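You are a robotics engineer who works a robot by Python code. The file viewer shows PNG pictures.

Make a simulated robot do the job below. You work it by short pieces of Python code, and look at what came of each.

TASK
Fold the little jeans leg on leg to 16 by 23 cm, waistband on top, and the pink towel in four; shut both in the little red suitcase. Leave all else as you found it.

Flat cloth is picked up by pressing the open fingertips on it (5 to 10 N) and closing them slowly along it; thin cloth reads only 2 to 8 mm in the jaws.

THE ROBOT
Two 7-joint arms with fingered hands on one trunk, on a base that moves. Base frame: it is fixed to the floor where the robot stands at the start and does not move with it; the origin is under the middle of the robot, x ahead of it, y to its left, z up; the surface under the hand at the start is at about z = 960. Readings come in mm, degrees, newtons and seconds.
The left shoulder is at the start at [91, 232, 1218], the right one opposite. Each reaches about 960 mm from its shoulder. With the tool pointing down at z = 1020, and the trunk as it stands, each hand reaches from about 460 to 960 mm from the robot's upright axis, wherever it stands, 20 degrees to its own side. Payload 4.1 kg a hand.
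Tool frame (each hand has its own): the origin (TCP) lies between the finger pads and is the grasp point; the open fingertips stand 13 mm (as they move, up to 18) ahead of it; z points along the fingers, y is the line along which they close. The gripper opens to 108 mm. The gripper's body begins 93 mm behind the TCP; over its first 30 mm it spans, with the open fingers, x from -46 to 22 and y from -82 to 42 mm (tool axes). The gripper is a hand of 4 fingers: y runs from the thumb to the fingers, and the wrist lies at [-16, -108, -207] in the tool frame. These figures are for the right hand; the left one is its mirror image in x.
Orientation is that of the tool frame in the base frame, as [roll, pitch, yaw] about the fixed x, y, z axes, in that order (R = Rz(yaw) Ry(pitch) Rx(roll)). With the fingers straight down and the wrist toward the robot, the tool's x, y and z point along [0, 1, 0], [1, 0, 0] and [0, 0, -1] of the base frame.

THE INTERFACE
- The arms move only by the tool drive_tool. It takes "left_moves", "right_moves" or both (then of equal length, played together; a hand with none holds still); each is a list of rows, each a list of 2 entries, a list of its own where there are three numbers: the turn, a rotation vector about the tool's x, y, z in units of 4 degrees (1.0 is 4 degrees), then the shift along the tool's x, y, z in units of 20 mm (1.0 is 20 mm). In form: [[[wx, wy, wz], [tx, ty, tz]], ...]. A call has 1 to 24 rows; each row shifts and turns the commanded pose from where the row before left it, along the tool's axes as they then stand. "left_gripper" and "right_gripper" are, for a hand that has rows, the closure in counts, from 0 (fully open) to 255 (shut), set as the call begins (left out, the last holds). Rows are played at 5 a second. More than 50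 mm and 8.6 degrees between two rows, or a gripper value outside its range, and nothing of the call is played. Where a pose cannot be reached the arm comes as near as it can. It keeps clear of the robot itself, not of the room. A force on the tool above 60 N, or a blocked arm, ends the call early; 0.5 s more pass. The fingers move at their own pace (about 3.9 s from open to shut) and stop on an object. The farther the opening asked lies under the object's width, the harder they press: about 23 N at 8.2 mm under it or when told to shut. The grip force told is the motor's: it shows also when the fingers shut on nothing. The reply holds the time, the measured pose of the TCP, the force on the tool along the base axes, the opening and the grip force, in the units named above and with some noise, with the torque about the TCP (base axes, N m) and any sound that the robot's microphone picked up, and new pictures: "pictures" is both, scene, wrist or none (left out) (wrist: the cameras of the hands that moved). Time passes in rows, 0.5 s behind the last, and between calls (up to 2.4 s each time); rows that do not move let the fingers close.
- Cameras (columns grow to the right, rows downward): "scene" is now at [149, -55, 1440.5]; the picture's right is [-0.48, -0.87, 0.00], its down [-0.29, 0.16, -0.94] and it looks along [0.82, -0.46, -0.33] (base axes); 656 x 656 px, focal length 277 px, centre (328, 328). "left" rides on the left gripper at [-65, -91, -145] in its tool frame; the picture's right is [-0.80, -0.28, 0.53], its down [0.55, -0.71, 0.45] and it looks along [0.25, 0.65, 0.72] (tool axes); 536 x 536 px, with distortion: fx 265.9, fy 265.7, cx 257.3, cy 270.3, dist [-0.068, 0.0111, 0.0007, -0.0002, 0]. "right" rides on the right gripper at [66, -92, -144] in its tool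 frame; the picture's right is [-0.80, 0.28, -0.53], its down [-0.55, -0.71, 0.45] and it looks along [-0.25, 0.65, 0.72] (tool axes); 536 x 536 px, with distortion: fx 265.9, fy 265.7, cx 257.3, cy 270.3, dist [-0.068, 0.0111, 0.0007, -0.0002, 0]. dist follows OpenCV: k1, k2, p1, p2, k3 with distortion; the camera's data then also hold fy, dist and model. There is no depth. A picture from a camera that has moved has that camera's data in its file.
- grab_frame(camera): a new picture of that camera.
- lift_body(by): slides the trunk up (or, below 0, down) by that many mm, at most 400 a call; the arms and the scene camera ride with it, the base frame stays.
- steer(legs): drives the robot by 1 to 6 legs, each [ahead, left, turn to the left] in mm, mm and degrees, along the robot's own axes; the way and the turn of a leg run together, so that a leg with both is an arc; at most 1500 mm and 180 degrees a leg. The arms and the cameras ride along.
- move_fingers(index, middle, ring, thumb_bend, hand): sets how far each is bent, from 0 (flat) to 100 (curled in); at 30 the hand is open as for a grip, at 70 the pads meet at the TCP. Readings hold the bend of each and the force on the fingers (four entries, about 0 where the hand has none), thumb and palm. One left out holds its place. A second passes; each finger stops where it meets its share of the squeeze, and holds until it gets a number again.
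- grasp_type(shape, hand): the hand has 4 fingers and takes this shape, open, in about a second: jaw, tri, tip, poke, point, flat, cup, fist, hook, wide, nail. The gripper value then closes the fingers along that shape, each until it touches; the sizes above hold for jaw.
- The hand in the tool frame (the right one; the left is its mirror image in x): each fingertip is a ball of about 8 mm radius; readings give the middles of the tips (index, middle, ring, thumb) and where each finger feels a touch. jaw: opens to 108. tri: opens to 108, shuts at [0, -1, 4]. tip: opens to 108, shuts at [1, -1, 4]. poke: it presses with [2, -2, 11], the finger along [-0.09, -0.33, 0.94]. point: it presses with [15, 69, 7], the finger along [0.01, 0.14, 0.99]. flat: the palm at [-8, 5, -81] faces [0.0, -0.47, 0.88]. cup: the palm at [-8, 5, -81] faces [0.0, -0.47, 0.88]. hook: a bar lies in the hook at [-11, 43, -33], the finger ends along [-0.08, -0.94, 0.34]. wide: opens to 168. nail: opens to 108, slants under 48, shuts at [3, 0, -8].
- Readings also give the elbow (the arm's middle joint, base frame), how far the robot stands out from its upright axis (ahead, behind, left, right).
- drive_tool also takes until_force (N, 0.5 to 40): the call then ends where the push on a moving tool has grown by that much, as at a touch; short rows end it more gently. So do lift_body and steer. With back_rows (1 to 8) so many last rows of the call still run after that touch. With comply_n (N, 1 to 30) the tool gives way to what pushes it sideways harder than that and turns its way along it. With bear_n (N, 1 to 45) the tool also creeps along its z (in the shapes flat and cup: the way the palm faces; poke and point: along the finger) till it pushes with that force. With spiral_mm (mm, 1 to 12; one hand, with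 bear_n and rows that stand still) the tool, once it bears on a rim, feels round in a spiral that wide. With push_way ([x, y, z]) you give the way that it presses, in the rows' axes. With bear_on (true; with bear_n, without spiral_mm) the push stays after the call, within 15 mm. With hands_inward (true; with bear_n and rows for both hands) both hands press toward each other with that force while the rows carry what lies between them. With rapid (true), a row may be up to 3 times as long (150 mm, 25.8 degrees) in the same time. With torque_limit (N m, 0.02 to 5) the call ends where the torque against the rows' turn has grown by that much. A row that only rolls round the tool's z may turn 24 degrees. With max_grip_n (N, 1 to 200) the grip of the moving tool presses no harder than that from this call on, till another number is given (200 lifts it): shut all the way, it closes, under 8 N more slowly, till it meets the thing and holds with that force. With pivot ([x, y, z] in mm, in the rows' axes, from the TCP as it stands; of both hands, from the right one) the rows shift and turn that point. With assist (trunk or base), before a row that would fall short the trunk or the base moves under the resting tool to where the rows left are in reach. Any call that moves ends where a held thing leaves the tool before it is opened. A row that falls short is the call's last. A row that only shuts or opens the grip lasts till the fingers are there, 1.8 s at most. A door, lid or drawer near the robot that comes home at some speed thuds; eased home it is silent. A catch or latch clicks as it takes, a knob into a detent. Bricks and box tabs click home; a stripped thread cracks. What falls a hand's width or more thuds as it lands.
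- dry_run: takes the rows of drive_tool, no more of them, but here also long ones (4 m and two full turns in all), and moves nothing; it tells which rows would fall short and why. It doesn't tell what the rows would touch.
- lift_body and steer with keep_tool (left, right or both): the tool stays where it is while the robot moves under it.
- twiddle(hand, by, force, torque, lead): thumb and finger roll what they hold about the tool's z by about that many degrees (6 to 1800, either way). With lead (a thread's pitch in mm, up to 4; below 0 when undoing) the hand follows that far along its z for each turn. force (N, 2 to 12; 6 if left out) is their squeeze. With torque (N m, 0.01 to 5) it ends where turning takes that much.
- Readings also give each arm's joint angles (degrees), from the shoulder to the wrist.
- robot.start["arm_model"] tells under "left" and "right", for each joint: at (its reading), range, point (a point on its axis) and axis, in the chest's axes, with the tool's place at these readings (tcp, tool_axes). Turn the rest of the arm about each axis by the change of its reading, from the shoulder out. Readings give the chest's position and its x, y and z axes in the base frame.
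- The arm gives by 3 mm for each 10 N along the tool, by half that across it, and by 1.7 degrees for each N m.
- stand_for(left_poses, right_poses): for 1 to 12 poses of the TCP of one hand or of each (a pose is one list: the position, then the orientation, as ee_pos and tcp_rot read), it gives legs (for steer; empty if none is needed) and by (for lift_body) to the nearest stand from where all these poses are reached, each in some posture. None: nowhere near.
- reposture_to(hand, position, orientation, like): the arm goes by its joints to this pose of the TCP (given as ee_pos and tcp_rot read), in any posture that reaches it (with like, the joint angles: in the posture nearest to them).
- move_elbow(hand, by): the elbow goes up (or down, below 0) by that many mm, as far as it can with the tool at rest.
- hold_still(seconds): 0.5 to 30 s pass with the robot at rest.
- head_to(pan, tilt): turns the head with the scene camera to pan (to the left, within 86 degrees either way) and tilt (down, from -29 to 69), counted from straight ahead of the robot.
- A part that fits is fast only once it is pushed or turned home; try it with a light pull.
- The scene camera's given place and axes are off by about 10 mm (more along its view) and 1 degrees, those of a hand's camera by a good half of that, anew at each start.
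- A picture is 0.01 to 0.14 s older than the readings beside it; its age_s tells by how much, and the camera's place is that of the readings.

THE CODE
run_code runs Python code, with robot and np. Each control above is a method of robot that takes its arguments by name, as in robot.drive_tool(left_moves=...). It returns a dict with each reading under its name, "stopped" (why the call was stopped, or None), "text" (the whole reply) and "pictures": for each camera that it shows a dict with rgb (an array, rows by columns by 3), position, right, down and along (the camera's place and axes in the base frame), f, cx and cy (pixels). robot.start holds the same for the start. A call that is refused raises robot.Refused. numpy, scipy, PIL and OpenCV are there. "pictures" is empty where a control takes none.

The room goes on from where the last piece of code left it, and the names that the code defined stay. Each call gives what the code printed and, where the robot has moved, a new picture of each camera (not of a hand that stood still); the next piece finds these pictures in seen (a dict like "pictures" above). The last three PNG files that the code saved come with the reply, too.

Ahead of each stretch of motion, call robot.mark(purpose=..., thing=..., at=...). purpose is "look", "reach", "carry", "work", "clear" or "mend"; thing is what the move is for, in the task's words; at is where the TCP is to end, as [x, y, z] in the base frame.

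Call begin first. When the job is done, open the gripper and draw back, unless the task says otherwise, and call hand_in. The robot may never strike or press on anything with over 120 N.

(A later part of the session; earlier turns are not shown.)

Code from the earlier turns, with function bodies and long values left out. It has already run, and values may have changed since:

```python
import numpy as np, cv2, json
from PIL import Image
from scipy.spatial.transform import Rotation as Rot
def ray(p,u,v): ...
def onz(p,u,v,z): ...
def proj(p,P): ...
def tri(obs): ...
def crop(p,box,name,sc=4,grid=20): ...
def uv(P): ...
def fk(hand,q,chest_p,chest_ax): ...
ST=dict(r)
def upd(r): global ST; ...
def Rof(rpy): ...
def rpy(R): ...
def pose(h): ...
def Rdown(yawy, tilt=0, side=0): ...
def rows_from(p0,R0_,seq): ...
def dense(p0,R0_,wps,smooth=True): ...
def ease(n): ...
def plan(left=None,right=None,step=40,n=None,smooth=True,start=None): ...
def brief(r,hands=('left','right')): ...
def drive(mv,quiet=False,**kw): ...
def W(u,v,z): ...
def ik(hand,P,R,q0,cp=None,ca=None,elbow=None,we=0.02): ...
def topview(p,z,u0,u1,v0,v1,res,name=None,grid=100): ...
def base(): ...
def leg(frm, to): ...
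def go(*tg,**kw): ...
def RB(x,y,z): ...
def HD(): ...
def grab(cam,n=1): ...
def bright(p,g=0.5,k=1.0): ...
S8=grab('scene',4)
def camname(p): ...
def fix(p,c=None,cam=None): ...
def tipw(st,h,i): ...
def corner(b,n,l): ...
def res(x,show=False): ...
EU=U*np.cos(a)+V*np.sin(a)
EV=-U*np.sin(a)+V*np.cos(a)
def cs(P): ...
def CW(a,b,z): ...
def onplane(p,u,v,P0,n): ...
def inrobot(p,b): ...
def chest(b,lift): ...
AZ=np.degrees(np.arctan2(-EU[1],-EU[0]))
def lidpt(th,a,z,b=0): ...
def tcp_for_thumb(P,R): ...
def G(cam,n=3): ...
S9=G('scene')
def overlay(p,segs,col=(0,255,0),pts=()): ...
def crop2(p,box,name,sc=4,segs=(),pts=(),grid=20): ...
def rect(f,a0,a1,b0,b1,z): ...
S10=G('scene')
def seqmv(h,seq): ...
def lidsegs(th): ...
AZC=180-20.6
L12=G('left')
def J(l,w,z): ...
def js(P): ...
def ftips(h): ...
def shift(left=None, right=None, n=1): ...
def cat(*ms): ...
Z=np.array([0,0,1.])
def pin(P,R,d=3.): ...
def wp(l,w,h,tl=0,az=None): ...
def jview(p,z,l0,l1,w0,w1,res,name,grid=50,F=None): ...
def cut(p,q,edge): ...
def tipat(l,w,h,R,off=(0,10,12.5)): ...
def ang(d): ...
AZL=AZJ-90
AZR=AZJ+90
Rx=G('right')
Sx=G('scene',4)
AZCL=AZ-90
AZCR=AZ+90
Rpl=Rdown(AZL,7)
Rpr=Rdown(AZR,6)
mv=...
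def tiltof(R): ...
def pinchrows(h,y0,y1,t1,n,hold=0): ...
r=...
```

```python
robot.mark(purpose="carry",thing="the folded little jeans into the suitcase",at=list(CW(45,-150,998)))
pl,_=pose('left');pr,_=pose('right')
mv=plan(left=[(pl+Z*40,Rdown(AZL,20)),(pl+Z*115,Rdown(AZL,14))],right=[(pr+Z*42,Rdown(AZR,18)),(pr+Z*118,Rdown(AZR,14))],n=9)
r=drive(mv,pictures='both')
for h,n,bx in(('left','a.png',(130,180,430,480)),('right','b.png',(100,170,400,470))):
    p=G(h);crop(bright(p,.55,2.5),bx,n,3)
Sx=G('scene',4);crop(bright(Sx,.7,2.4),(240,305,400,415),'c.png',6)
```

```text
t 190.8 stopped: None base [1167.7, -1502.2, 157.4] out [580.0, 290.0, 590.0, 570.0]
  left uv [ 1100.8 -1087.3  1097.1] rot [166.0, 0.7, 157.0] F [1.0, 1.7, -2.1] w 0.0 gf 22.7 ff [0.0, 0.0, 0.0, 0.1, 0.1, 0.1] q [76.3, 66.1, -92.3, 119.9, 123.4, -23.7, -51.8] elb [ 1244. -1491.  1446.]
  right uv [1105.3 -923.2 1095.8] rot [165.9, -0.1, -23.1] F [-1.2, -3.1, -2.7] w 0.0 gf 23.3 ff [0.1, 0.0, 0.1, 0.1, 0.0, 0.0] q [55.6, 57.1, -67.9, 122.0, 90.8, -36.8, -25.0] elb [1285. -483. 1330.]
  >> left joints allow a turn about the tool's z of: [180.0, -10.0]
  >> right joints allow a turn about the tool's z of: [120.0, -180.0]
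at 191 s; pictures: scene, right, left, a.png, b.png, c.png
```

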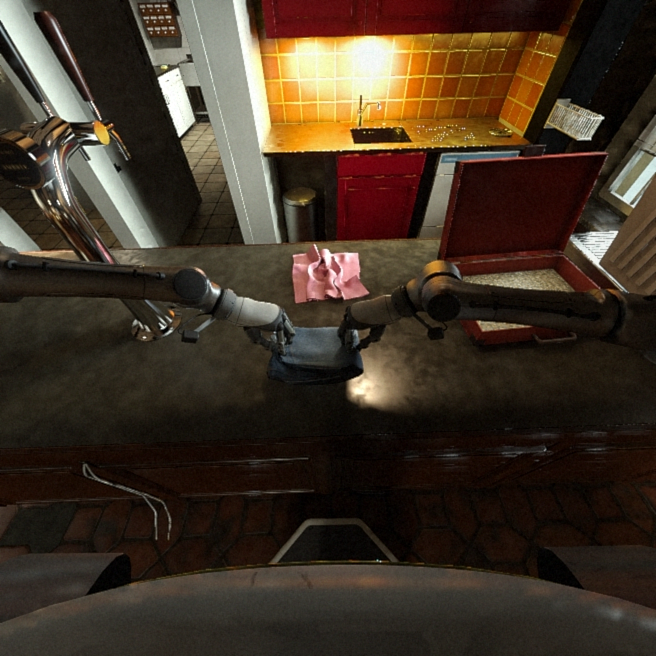

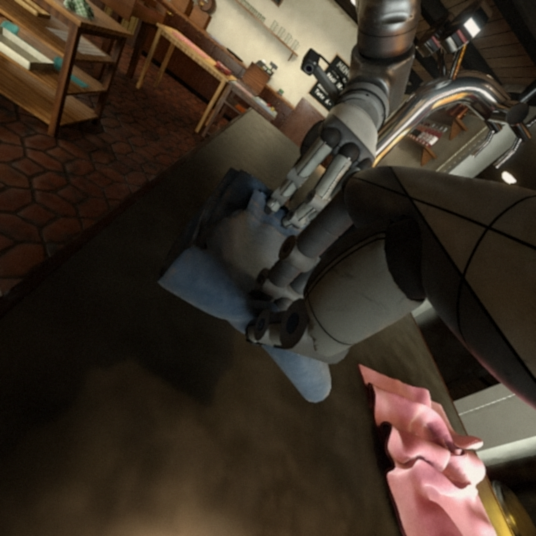

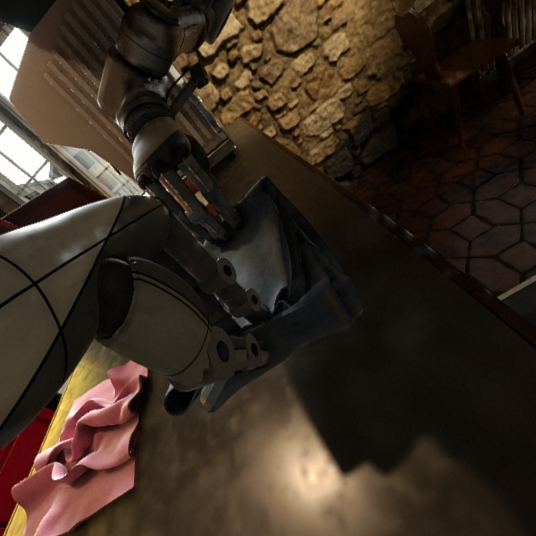

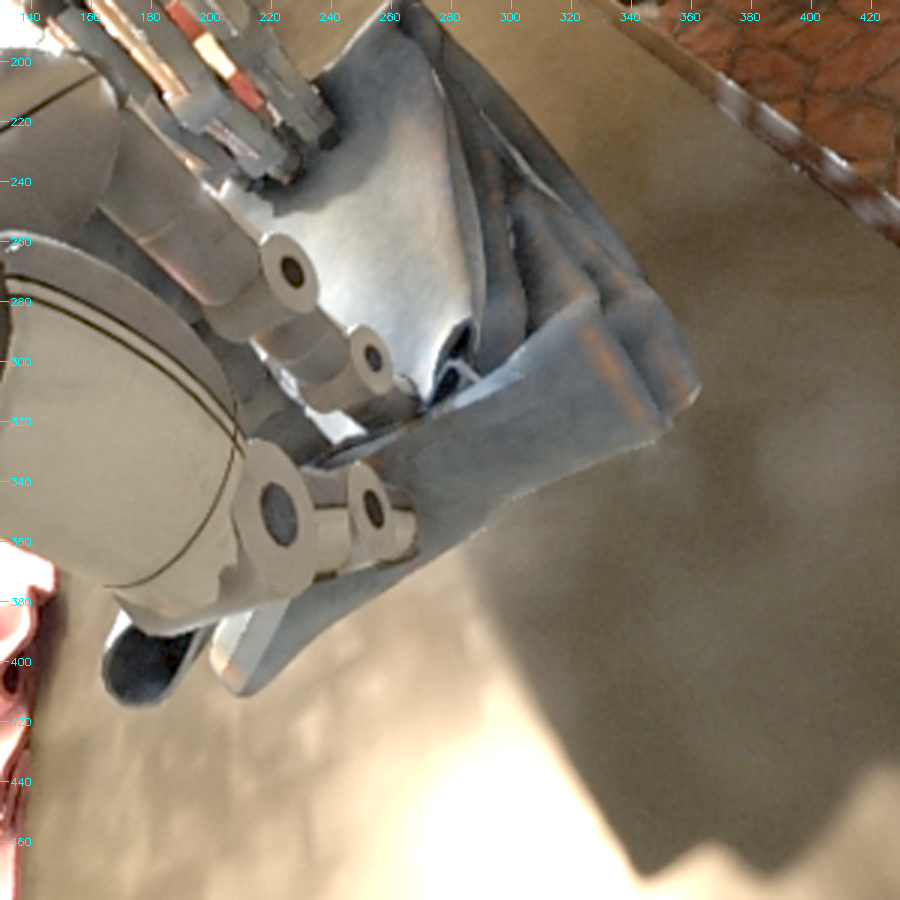

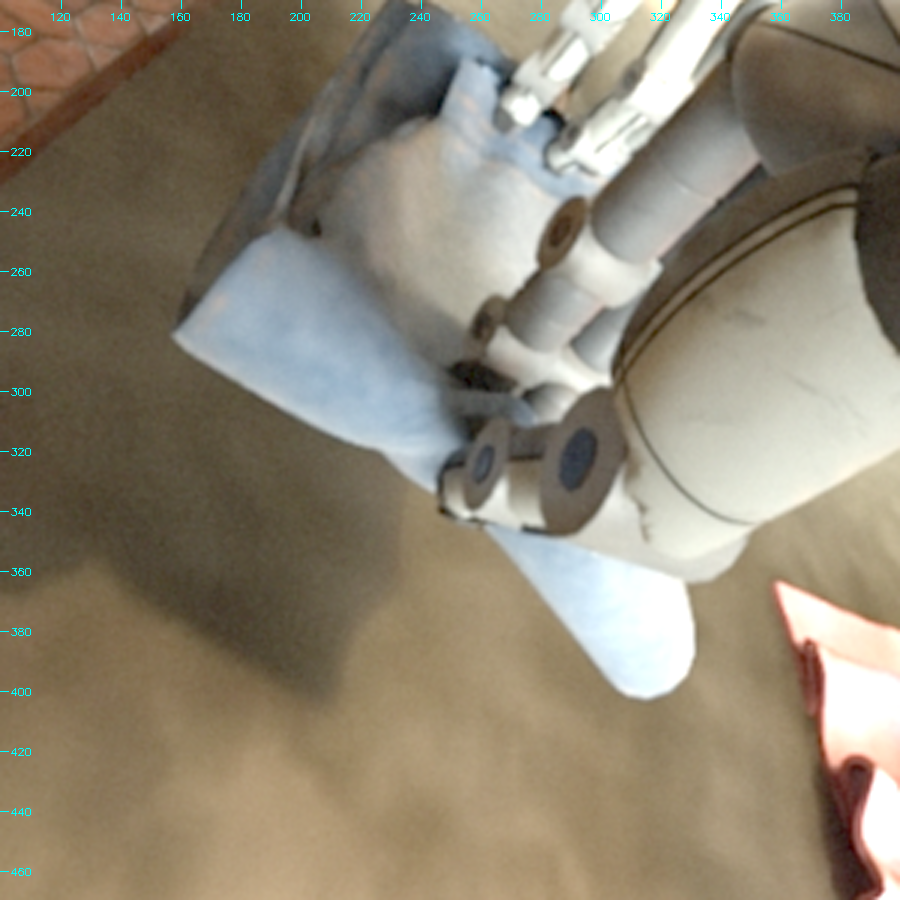

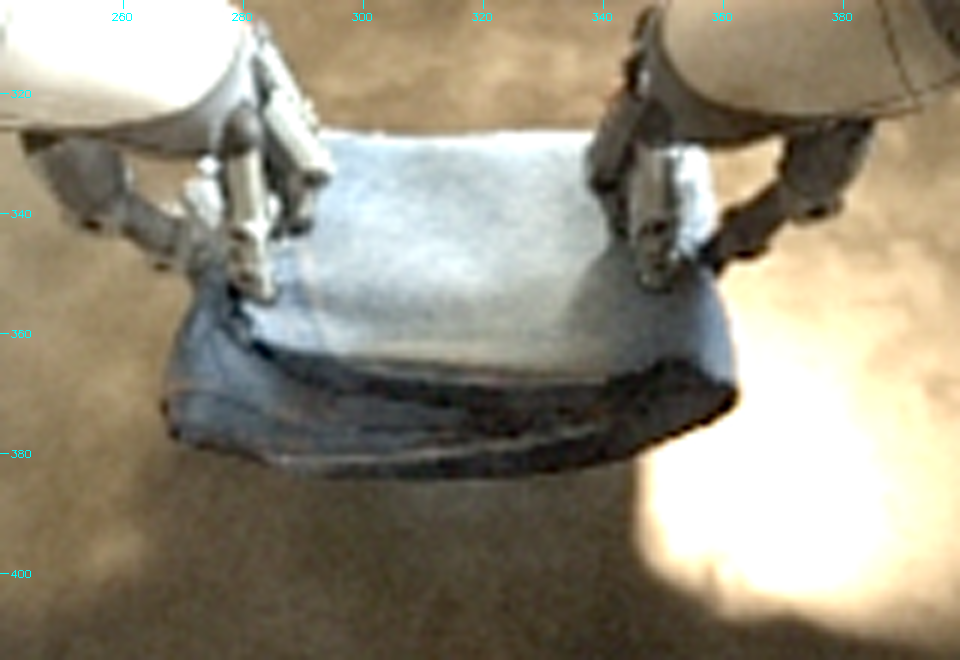

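```python
def xf(b_from,b_to):
    # rigid map that takes poses as they will be at stand b_to back to the present stand b_from
    Rz=Rot.from_euler('z',b_from[2]-b_to[2],degrees=True).as_matrix()
    return lambda P,R:(Rz@(P-W(b_to[0],b_to[1],0))+W(b_from[0],b_from[1],0),Rz@R)
BT=(1590,-615,178)
SEP=np.linalg.norm(pose('left')[0]-pose('right')[0]);print(SEP)
bl=-152
tl_=(CW(42,bl,1125),Rdown(AZCL,10));tr_=(CW(42,bl+SEP,1124),Rdown(AZCR,12))
f=xf(base(),BT)
mv=plan(left=[f(*tl_)],right=[f(*tr_)],step=30)
print(len(mv['left_moves']),robot.dry_run(**mv)['text'].split('\n')[0])
r=drive(mv)
g=xf(BT,base());print('right elbow at the new stand',uv(g(np.array(ST['right_elbow']),np.eye(3))[0]))
```

```text
164.16360741650385
12 every row is in reach
t 193.7 stopped: None base [1167.7, -1502.2, 157.4] out [780.0, 290.0, 370.0, 540.0]
  left uv [ 942.5 -873.2 1124. ] rot [169.8, -0.1, 162.8] F [2.8, 1.5, -1.6] w 0.0 gf 23.6 ff [0.0, 0.1, 0.1, 0.0, 0.1, 0.1] q [87.6, 30.8, -90.6, 81.1, 121.9, -29.6, -36.9] elb [ 1139. -1271.  1437.]
  right uv [ 931.1 -710.2 1123.9] rot [167.7, -0.1, -16.8] F [-0.4, -4.0, -0.4] w 0.0 gf 22.6 ff [0.1, 0.1, 0.0, 0.0, 0.1, 0.1] q [61.9, 52.0, -52.2, 66.4, 124.2, -78.1, -77.4] elb [1249. -514. 1353.]
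  >> left joints allow a turn about the tool's z of: [50.0, -40.0]
  >> right joints allow a turn about the tool's z of: [60.0, -50.0]
right elbow at the new stand [1216.95 -133.25 1353.  ]
at 194 s; pictures: scene, right, left
```

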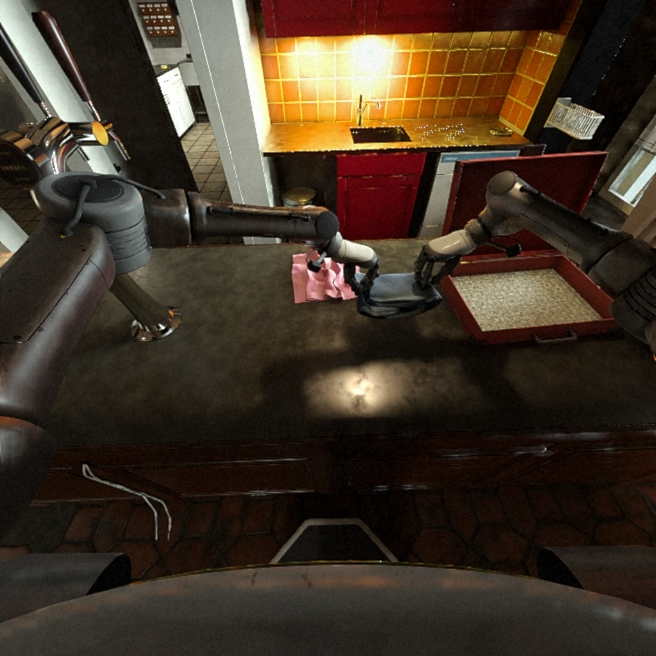

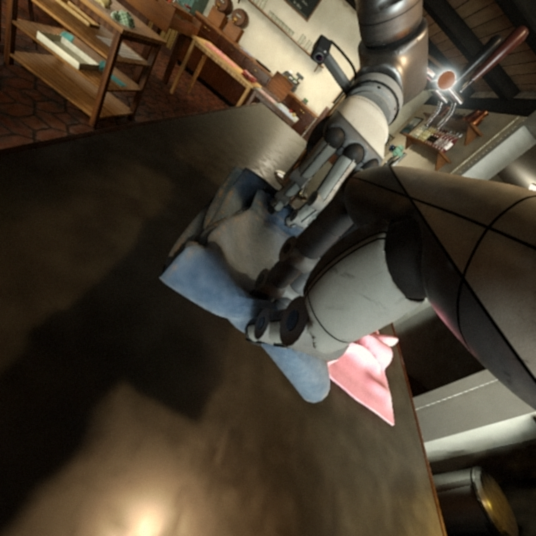

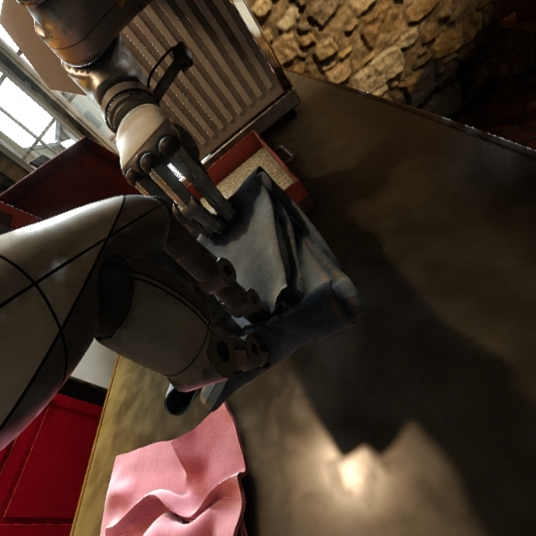

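```python
r=upd(robot.move_elbow(hand='right',by=-130));brief(r,['right'])
BT=(1590,-630,178)
g=xf(BT,base());e=uv(g(np.array(ST['right_elbow']),np.eye(3))[0]);print(e)
if e[1]<-180:
    r=go(BT);brief(r)
    print(cs(pose('left')[0]),cs(pose('right')[0]))
```

```text
t 195.6 stopped: None base [1167.7, -1502.2, 157.4] out [780.0, 290.0, 370.0, 460.0]
  right uv [ 931.3 -710.1 1122.8] rot [167.7, -0.3, -16.8] F [-0.9, -4.3, -0.1] w 0.0 gf 22.9 ff [0.0, 0.0, 0.1, 0.0, 0.1, 0.0] q [49.3, 23.6, 7.8, 67.2, 72.3, -113.7, -71.7] elb [1237. -632. 1221.]
[1205.92 -266.71 1221.  ]
[[  44.3  -363.98    0.  ]]
base uv [1584.15 -622.32  178.7 ] stopped None out [780.0, 290.0, 370.0, 460.0]
t 198.8 stopped: None base [1263.9, -1139.9, 158.1] out [780.0, 290.0, 370.0, 460.0]
  left uv [ 908.4 -508.  1124.9] rot [169.8, -0.2, 163.2] F [0.2, 1.7, -0.8] w 0.0 gf 23.1 ff [0.0, 0.0, 0.0, 0.0, 0.0, 0.0] q [88.6, 30.7, -91.8, 80.9, 123.9, -28.9, -38.1] elb [1108. -902. 1442.]
  right uv [ 896.  -345.1 1123. ] rot [167.9, -0.4, -16.2] F [-0.4, -3.6, -1.0] w 0.0 gf 23.2 ff [0.1, 0.1, 0.0, 0.0, 0.1, 0.0] q [49.4, 23.6, 7.7, 67.3, 72.2, -113.7, -71.6] elb [1201. -264. 1222.]
[  38.14 -165.48 1124.9 ] [  36.02   -2.17 1123.  ]
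at 199 s; pictures: scene, right, left
```

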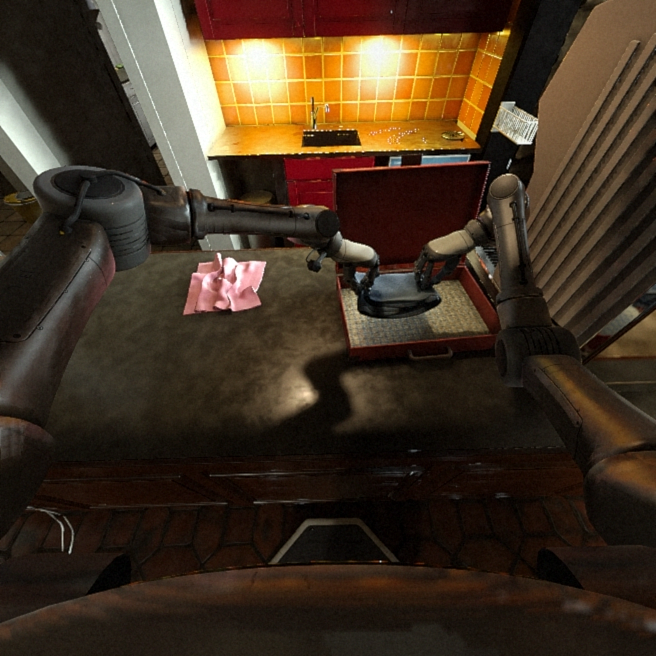

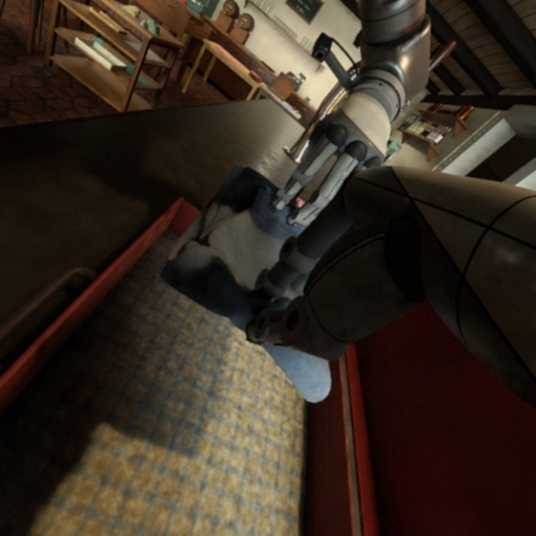

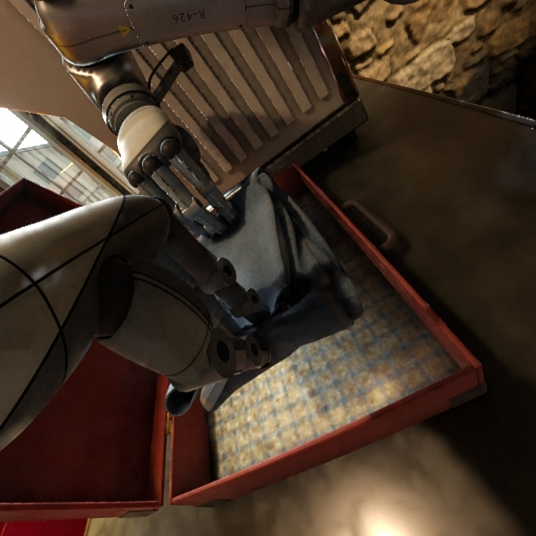

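```python
mv=plan(left=[(CW(34,-152,1075),Rdown(AZCL,8)),(CW(34,-152,1025),Rdown(AZCL,8))],right=[(CW(34,12,1073),Rdown(AZCR,11)),(CW(34,12,1022),Rdown(AZCR,11))],n=7)
print(robot.dry_run(**mv)['text'].split('\n')[0])
r=drive(mv)
r=drive(shift(-Z*29,-Z*30,5),until_force=8,pictures='both')
for h,n,bx in(('left','a.png',(130,180,430,480)),('right','b.png',(100,170,400,470))):
    p=G(h);crop(bright(p,.55,2.5),bx,n,3)
```

```text
every row is in reach
t 201.5 stopped: None base [1263.8, -1139.9, 158.1] out [780.0, 290.0, 330.0, 470.0]
  left uv [ 903.7 -494.1 1024.7] rot [171.6, 0.0, 162.9] F [-0.1, 3.7, 0.8] w 0.0 gf 23.2 ff [0.1, 0.0, 0.1, 0.1, 0.0, 0.0] q [79.5, 21.7, -90.0, 68.3, 120.4, -30.6, -44.7] elb [1111. -864. 1364.]
  right uv [ 893.3 -332.2 1021.7] rot [168.6, -0.2, -16.9] F [-1.4, -3.8, 0.1] w 0.0 gf 23.2 ff [0.0, 0.0, 0.1, 0.0, 0.0, 0.0] q [47.2, 27.7, -5.9, 54.7, 78.5, -99.8, -83.6] elb [1213. -243. 1218.]
  >> left joints allow a turn about the tool's z of: [30.0, -40.0]
  >> right joints allow a turn about the tool's z of: [240.0, -20.0]
t 203.3 stopped: None base [1263.8, -1140.0, 158.1] out [770.0, 290.0, 320.0, 470.0]
  left uv [ 904.  -494.6 1000.7] rot [171.5, -0.2, 162.9] F [0.7, 1.3, 9.4] w 0.0 gf 22.6 ff [0.0, 0.0, 0.0, 0.1, 0.1, 0.1] q [77.2, 19.5, -89.6, 64.2, 121.2, -30.9, -48.3] elb [1115. -854. 1345.]
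  right uv [ 893.6 -331.7  993.7] rot [168.7, 0.0, -16.8] F [-0.9, -2.9, 4.6] w 0.0 gf 23.4 ff [0.0, 0.0, 0.0, 0.1, 0.0, 0.0] q [48.3, 26.8, -7.2, 47.8, 77.6, -97.2, -89.0] elb [1208. -251. 1221.]
  >> left joints allow a turn about the tool's z of: [20.0, -40.0]
  >> right joints allow a turn about the tool's z of: [230.0, -10.0]
at 203 s; pictures: scene, right, left, a.png, b.png
```

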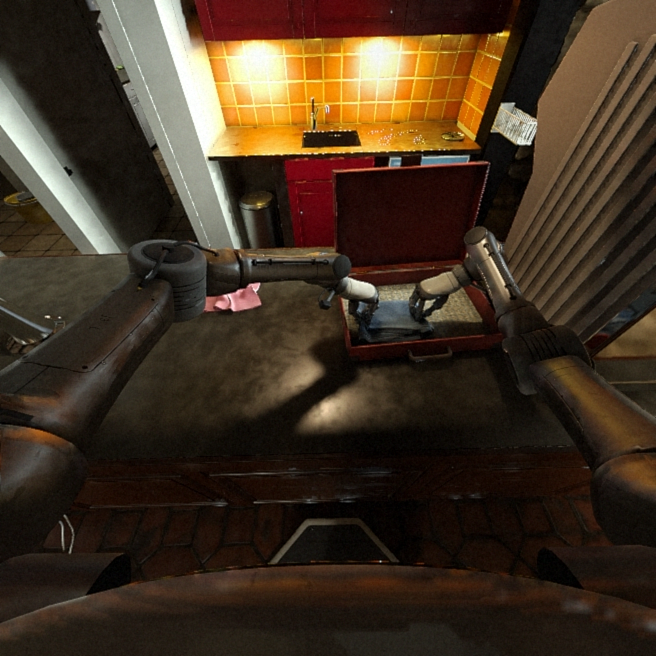

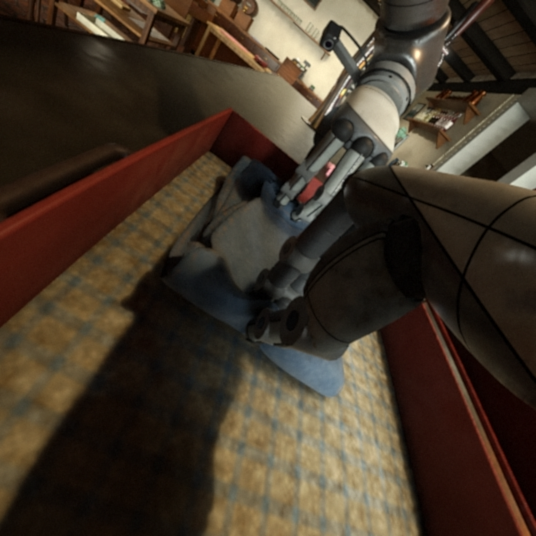

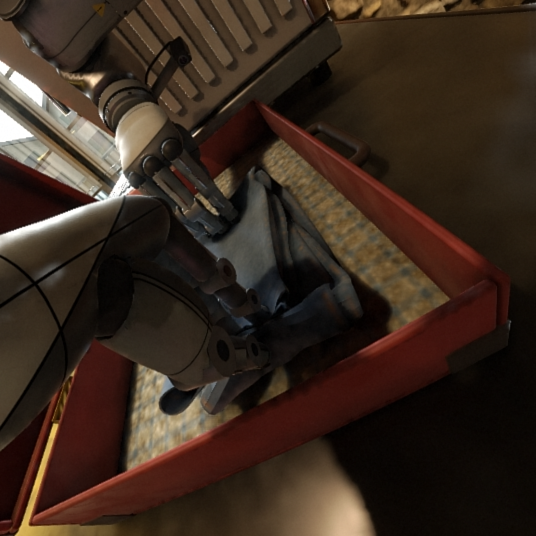

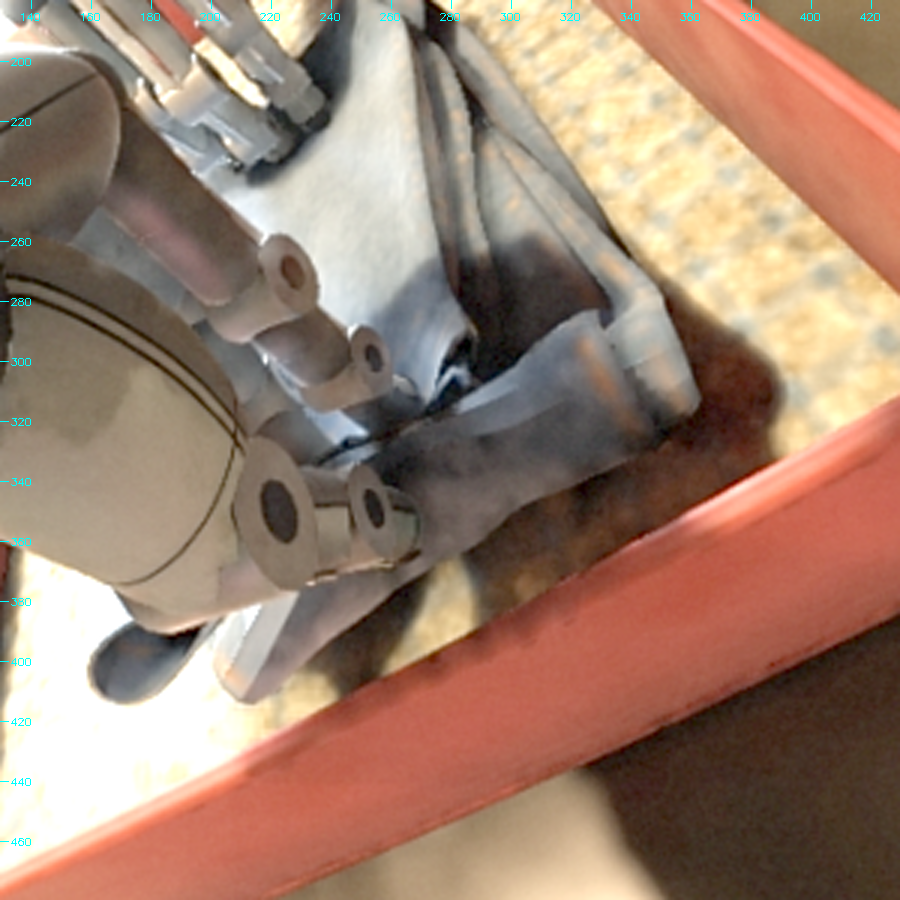

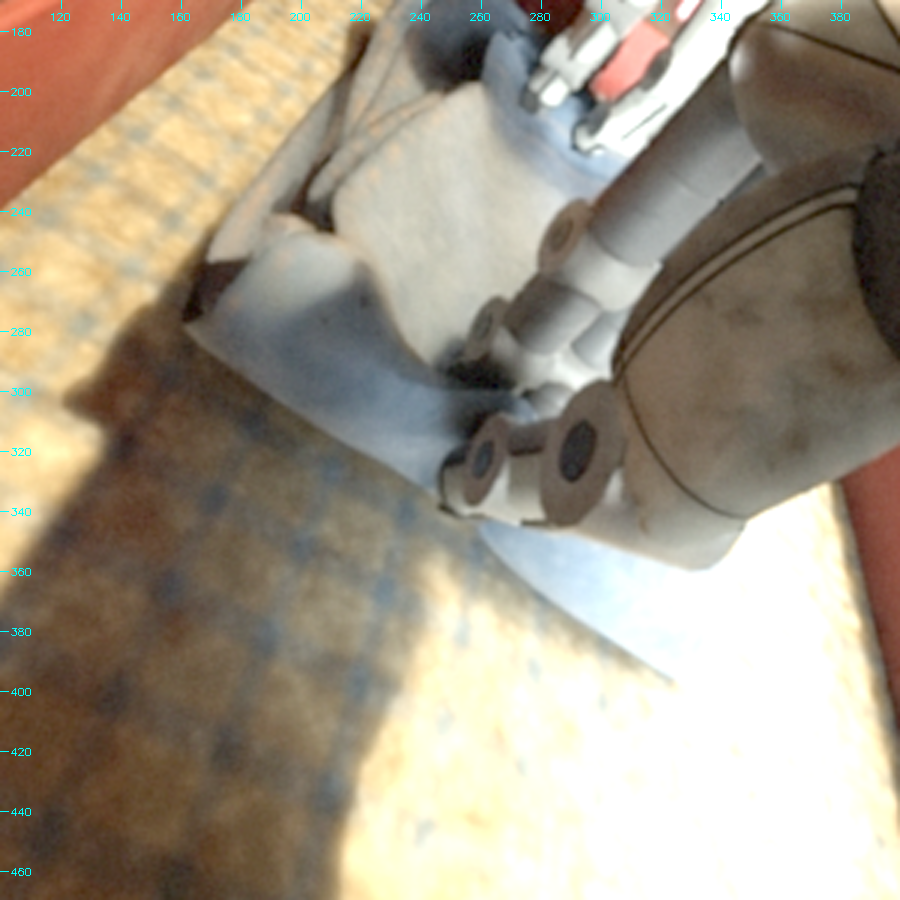

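```python
robot.mark(purpose="clear",thing="the folded little jeans in the suitcase",at=list(CW(120,-160,1120)))
r=drive(cat(shift(Z*9,Z*8+EV*10,5),shift(Z*22,Z*22+EV*5,3),shift(Z*60+EU*10,Z*65+EU*10,3)),left_gripper=180,right_gripper=170,pictures='both')
for h,n,bx in(('left','a.png',(130,130,480,480)),('right','b.png',(50,100,400,450))):
    p=G(h);crop(bright(p,.55,2.5),bx,n,3)
def CF(l,w,z): return CW(w,-l,z)
Sx=G('scene',6);jview(bright(Sx,.7,2),985,-240,240,-170,170,.5,'c.png',F=CF);
```

```text
t 206.7 stopped: None base [1263.8, -1139.9, 158.1] out [770.0, 290.0, 350.0, 490.0]
  left uv [ 914.2 -494.7 1088.4] rot [171.8, -0.1, 163.0] F [-0.3, 0.2, -0.8] w 29.2 gf 0.1 ff [0.0, 0.1, 0.1, 0.0, 0.0, 0.0] q [87.1, 26.6, -93.7, 77.8, 121.7, -28.1, -37.2] elb [1106. -880. 1423.]
  right uv [ 903.9 -317.4 1088.1] rot [169.0, 0.0, -17.0] F [-0.3, 0.7, -0.7] w 38.1 gf 0.0 ff [0.1, 0.0, 0.1, 0.0, 0.1, 0.0] q [46.2, 33.3, -6.6, 66.1, 85.1, -102.9, -74.1] elb [1224. -209. 1229.]
  >> left joints allow a turn about the tool's z of: [40.0, -40.0]
  >> right joints allow a turn about the tool's z of: [250.0, -50.0]
at 207 s; pictures: scene, right, left, a.png, b.png, c.png
```

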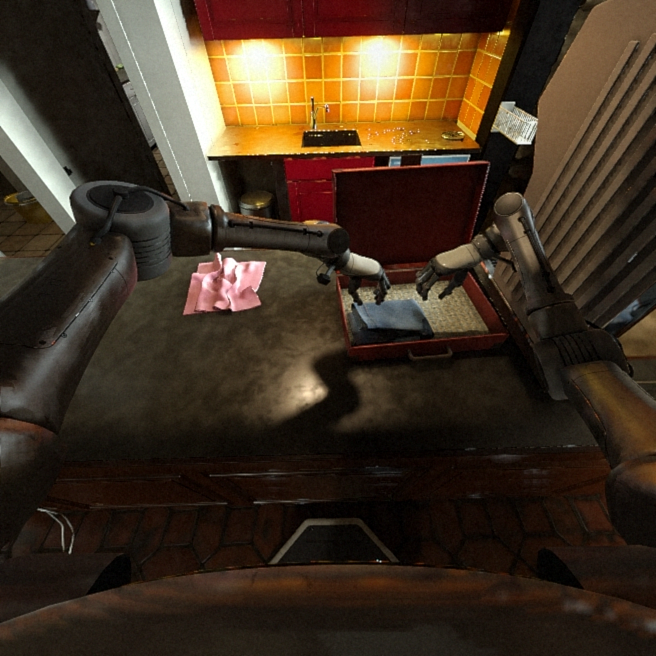

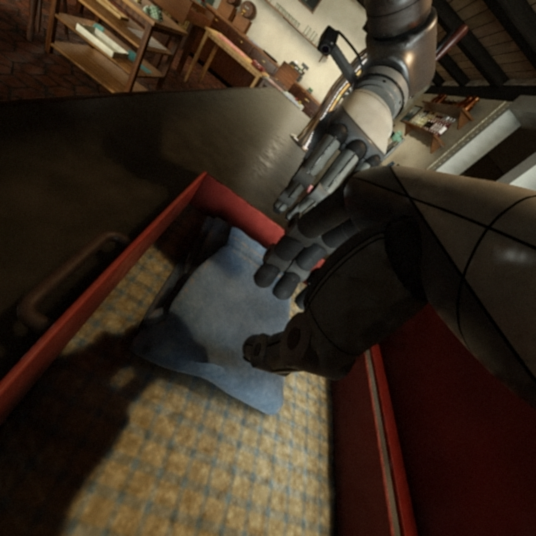

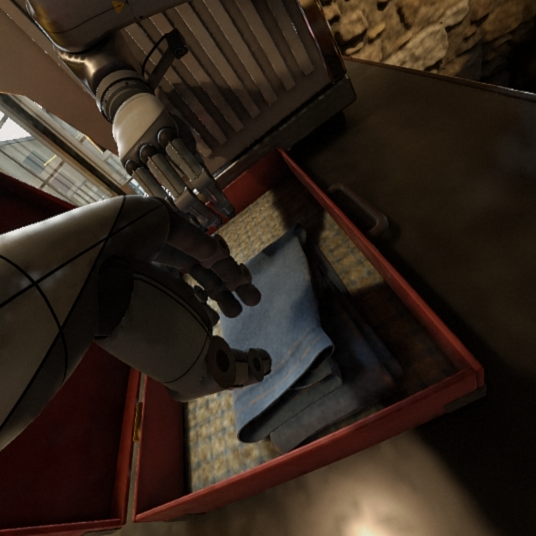

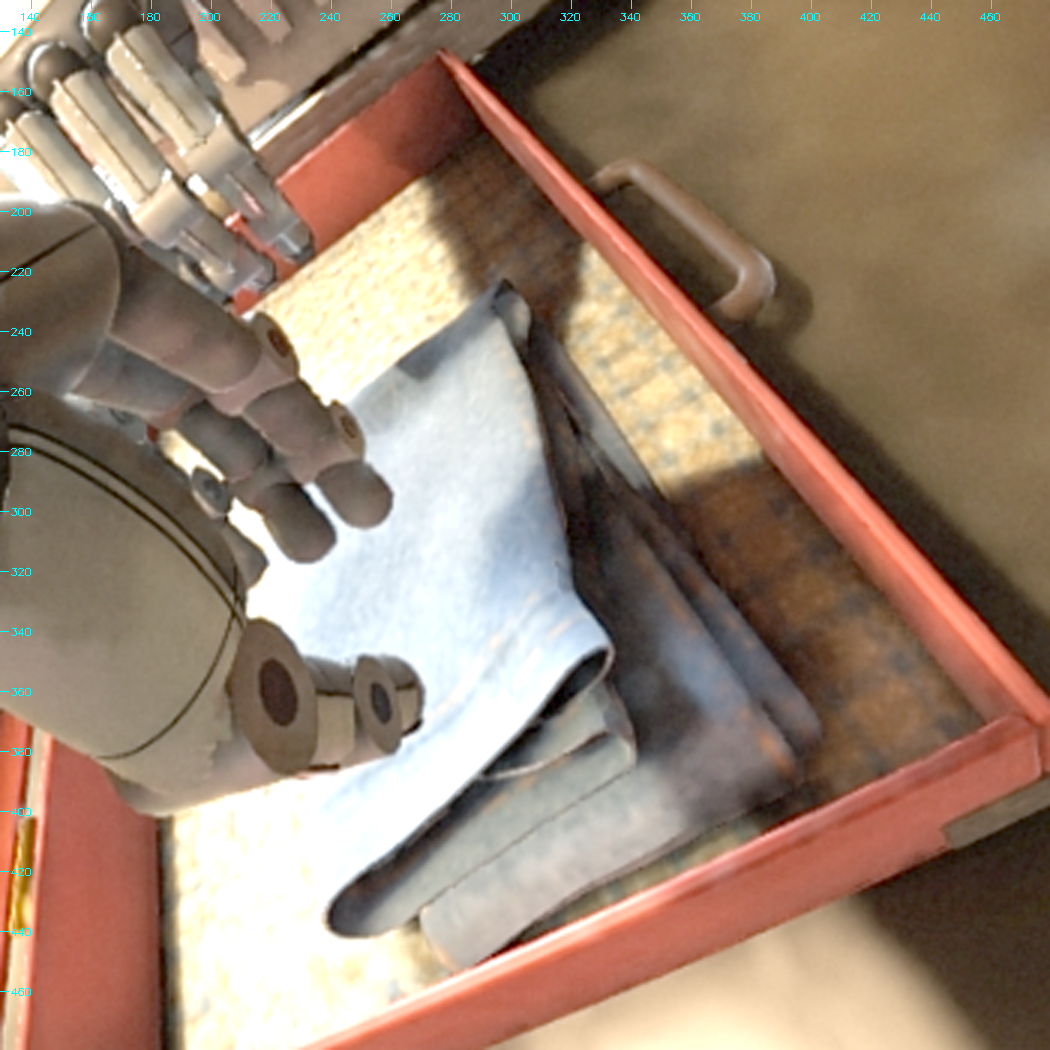

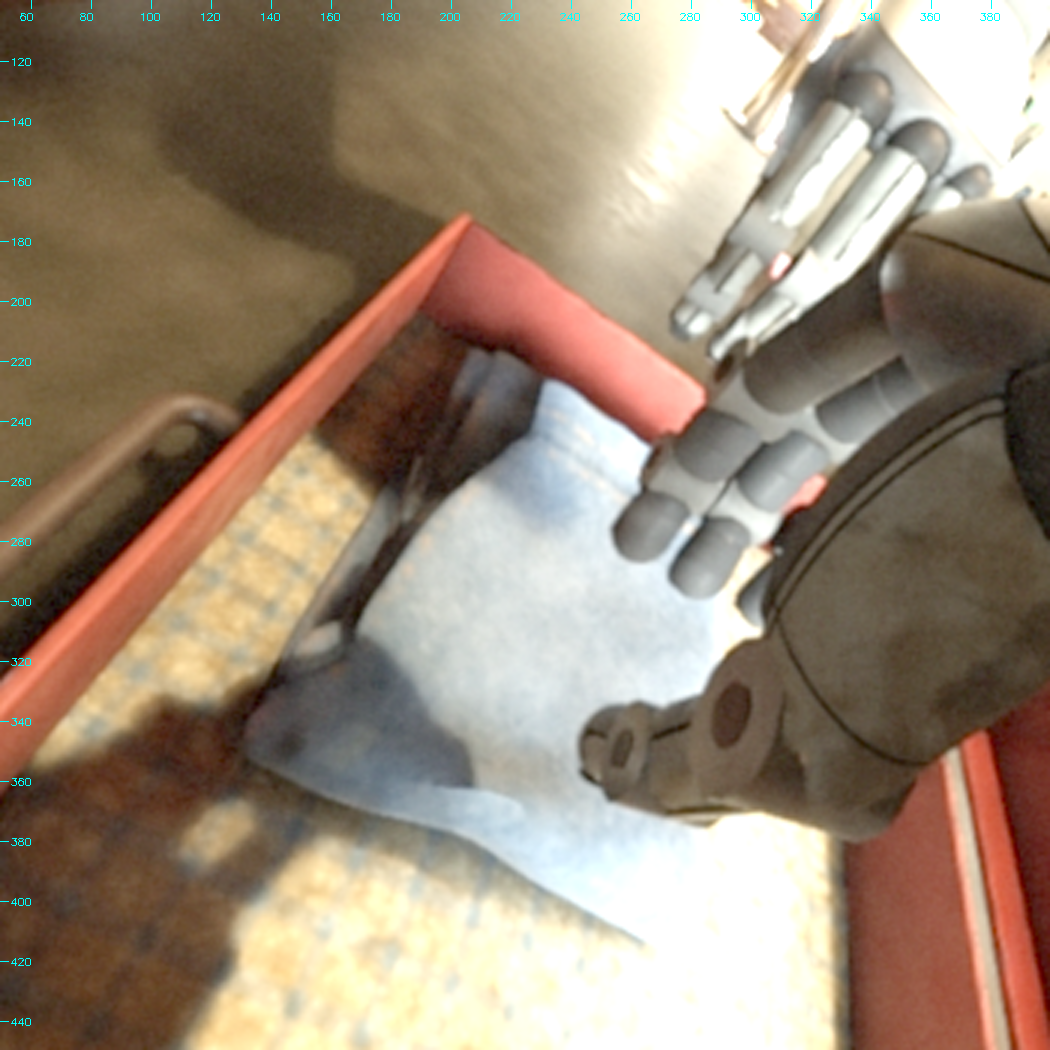

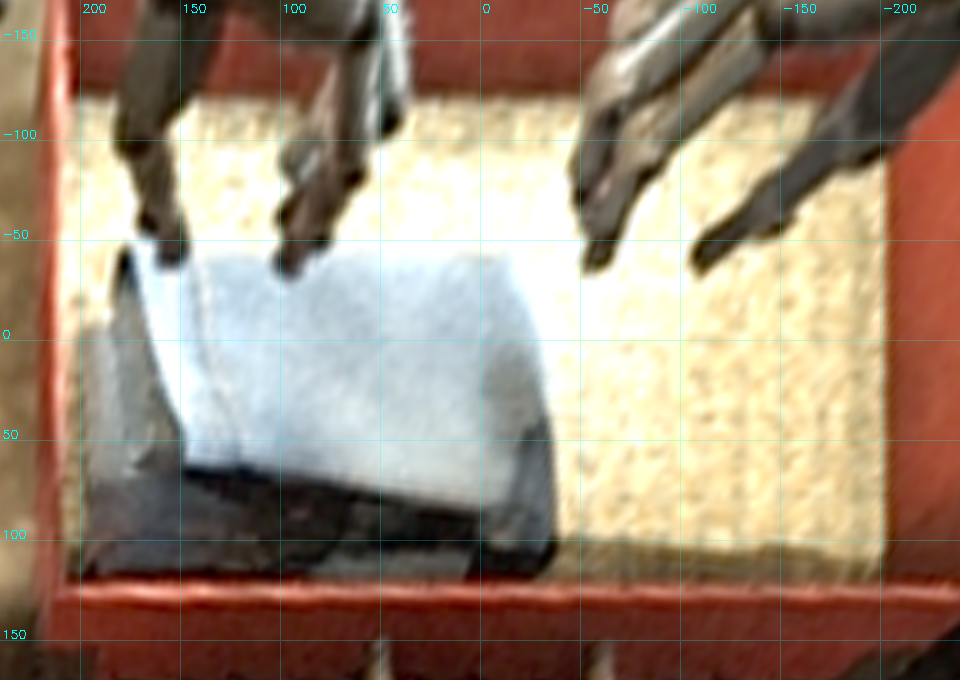

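```python
SJ=Sx;LJ=G('left');RJ=G('right')
robot.mark(purpose="reach",thing="the near corners of the pink towel",at=list(W(860,-830,1070)))
r=go((1588,-955,180))
AZT=AZC
mv=plan(left=[(W(880,-1070,1065),Rdown(AZT,5))],right=[(W(860,-835,1065),Rdown(AZT,5))],step=42)
print(len(mv['left_moves']),robot.dry_run(**mv)['text'].split('\n')[0])
r=drive(mv,left_gripper=140,right_gripper=140,pictures='both')
St=G('scene',4);Lt=G('left');Rt_=G('right',4)
def TF(l,w,z): return W(w,-l,z)
ims=[jview(bright(p,.9,1.0),964,760,1160,520,900,.7,None,F=TF) for p in(Lt,Rt_)]
Image.fromarray(np.hstack(ims)).save('a.png')
```

```text
[[ -7.72 332.58   1.3 ]]
base uv [1589.58 -953.38  179.9 ] stopped None out [770.0, 290.0, 350.0, 490.0]
16 every row is in reach
t 214.7 stopped: None base [1152.5, -1451.6, 159.3] out [800.0, 290.0, 460.0, 360.0]
  left uv [  879.1 -1069.3  1064.6] rot [174.9, -0.1, -110.6] F [1.0, 0.5, 0.6] w 45.1 gf 0.1 ff [0.0, 0.0, 0.1, 0.1, 0.0, 0.0] q [43.3, 30.9, -50.9, 99.5, 16.1, -78.8, 62.4] elb [ 1232. -1333.  1190.]
  right uv [ 859.4 -833.2 1064.4] rot [175.1, 0.1, -110.6] F [1.2, 0.2, -1.4] w 48.6 gf 0.1 ff [0.1, 0.0, 0.0, 0.1, 0.0, 0.0] q [35.7, 13.1, -28.1, 92.2, 4.1, -81.4, 38.4] elb [1262. -670. 1127.]
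  >> left joints allow a turn about the tool's z of: [160.0, -60.0]
  >> right joints allow a turn about the tool's z of: [50.0, -130.0]
at 215 s; pictures: scene, right, left, a.png
```

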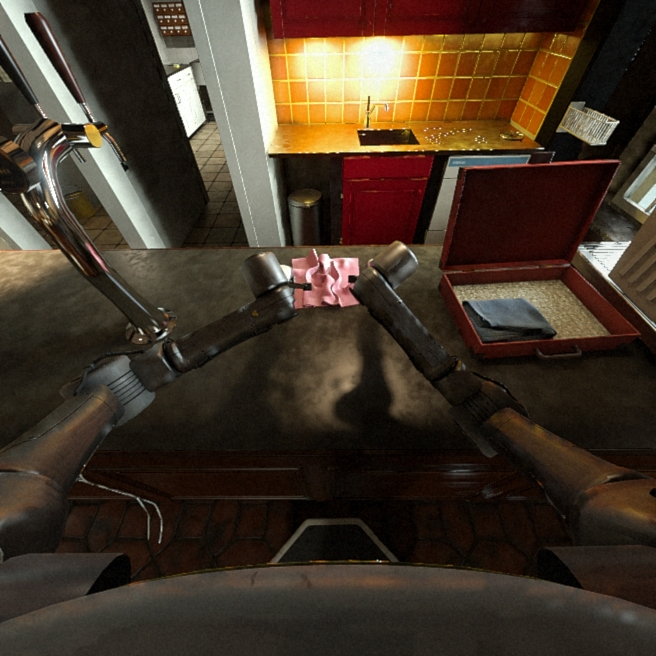

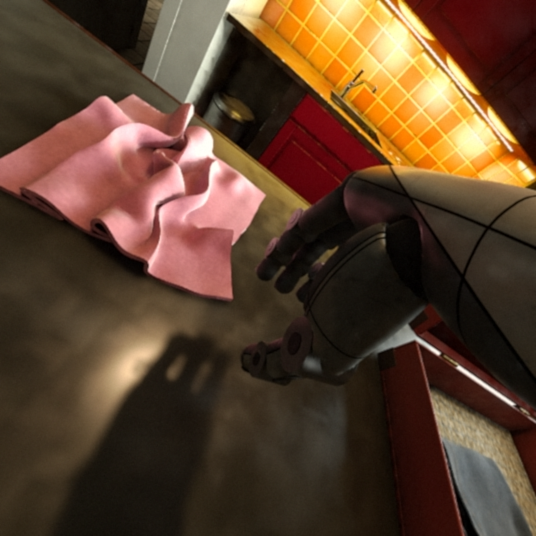

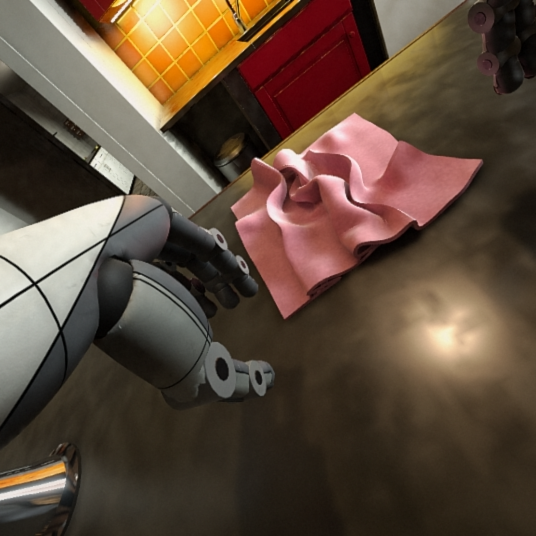

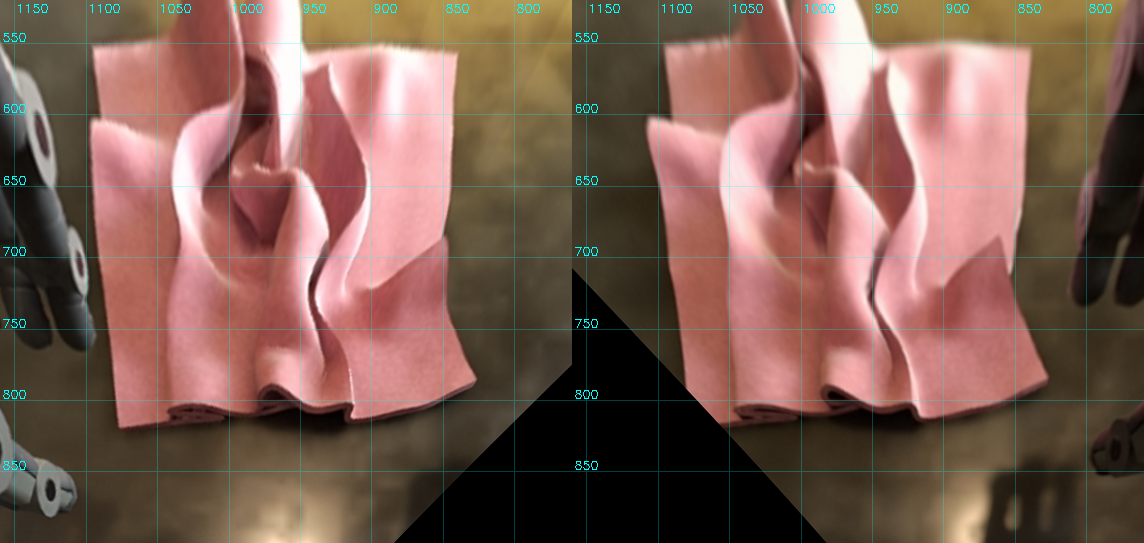

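```python
for n,o in {'D':[(Lt,284.5,318),(L12,517,522)],'A':[(Lt,482,159),(Rt_,232,299)]}.items():
    X,e=tri(o);print(n,uv(X),np.array(e))
Rl=Rdown(AZT+3,-0.7);Rr=Rdown(AZT+15,-0.7)
pl=W(817,-1063.5,0)+Rl[:,1]*33;pr=W(794,-850,0)+Rr[:,1]*33
pl[2]=pr[2]=0
mv=plan(left=[(pl+Z*1020,Rl),(pl+Z*981,Rl)],right=[(pr+Z*1020,Rr),(pr+Z*981,Rr)],step=28)
print(len(mv['left_moves']),robot.dry_run(**mv)['text'].split('\n')[0])
r=drive(mv,left_gripper=160,right_gripper=160)
r=drive(shift(Z*0,Z*0,7),bear_n=8,pictures='wrist');print(r.get('left_touch'),r.get('right_touch'))
for h,n,bx in(('left','a.png',(170,200,400,420)),('right','b.png',(130,190,360,410))):
    p=G(h);crop(bright(p,.7,1.3),bx,n,4);print(h,[uv(t).round() for t in ftips(h)])
```

```text
D [  815.75 -1076.9    961.39] [0.9 0.9]
A [ 786.73 -827.47  965.34] [0.2 0.2]
8 every row is in reach
t 217.4 stopped: None base [1152.5, -1451.6, 159.3] out [900.0, 290.0, 380.0, 320.0]
  left uv [  784.8 -1064.4   981.2] rot [-179.2, -0.1, -107.7] F [0.6, 0.4, 1.5] w 39.4 gf 0.1 ff [0.0, 0.0, 0.0, 0.0, 0.1, 0.0] q [52.0, 19.9, -53.5, 63.5, 23.2, -62.2, 56.6] elb [ 1189. -1250.  1209.]
  right uv [ 762.2 -859.4  981.1] rot [-179.4, 0.1, -95.6] F [0.6, -0.1, 0.9] w 40.0 gf 0.1 ff [0.0, 0.0, 0.1, 0.0, 0.0, 0.1] q [51.1, 9.6, -30.6, 52.3, 22.8, -56.7, 19.0] elb [1193. -717. 1196.]
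  >> left joints allow a turn about the tool's z of: [60.0, -50.0]
  >> right joints allow a turn about the tool's z of: [40.0, -30.0]
t 219.4 stopped: None base [1152.5, -1451.6, 159.3] out [900.0, 290.0, 380.0, 320.0]
  left uv [  785.1 -1064.7   974.2] rot [-179.5, 0.0, -107.7] F [1.7, -0.3, 6.7] w 40.2 gf 0.1 ff [0.0, 0.0, 0.0, 0.0, 0.0, 0.0] q [51.7, 19.4, -53.7, 62.1, 22.7, -60.8, 56.7] elb [ 1190. -1247.  1206.]
  right uv [ 762.1 -859.6  975.8] rot [-179.8, 0.1, -95.6] F [0.9, -0.4, 6.4] w 40.2 gf 0.1 ff [0.0, 0.1, 0.1, 0.1, 0.0, 0.1] q [51.1, 9.2, -30.8, 50.8, 22.7, -55.2, 18.9] elb [1192. -719. 1196.]
  >> left joints allow a turn about the tool's z of: [60.0, -50.0]
  >> right joints allow a turn about the tool's z of: [40.0, -30.0]
None None
left [array([  756., -1058.,   970.]), array([  758., -1075.,   970.]), array([  758., -1094.,   974.]), array([  815., -1066.,   971.])]
right [array([ 737., -875.,  972.]), array([ 734., -857.,  970.]), array([ 727., -839.,  975.]), array([ 789., -851.,  973.])]
at 219 s; pictures: scene, right, left, a.png, b.png
```

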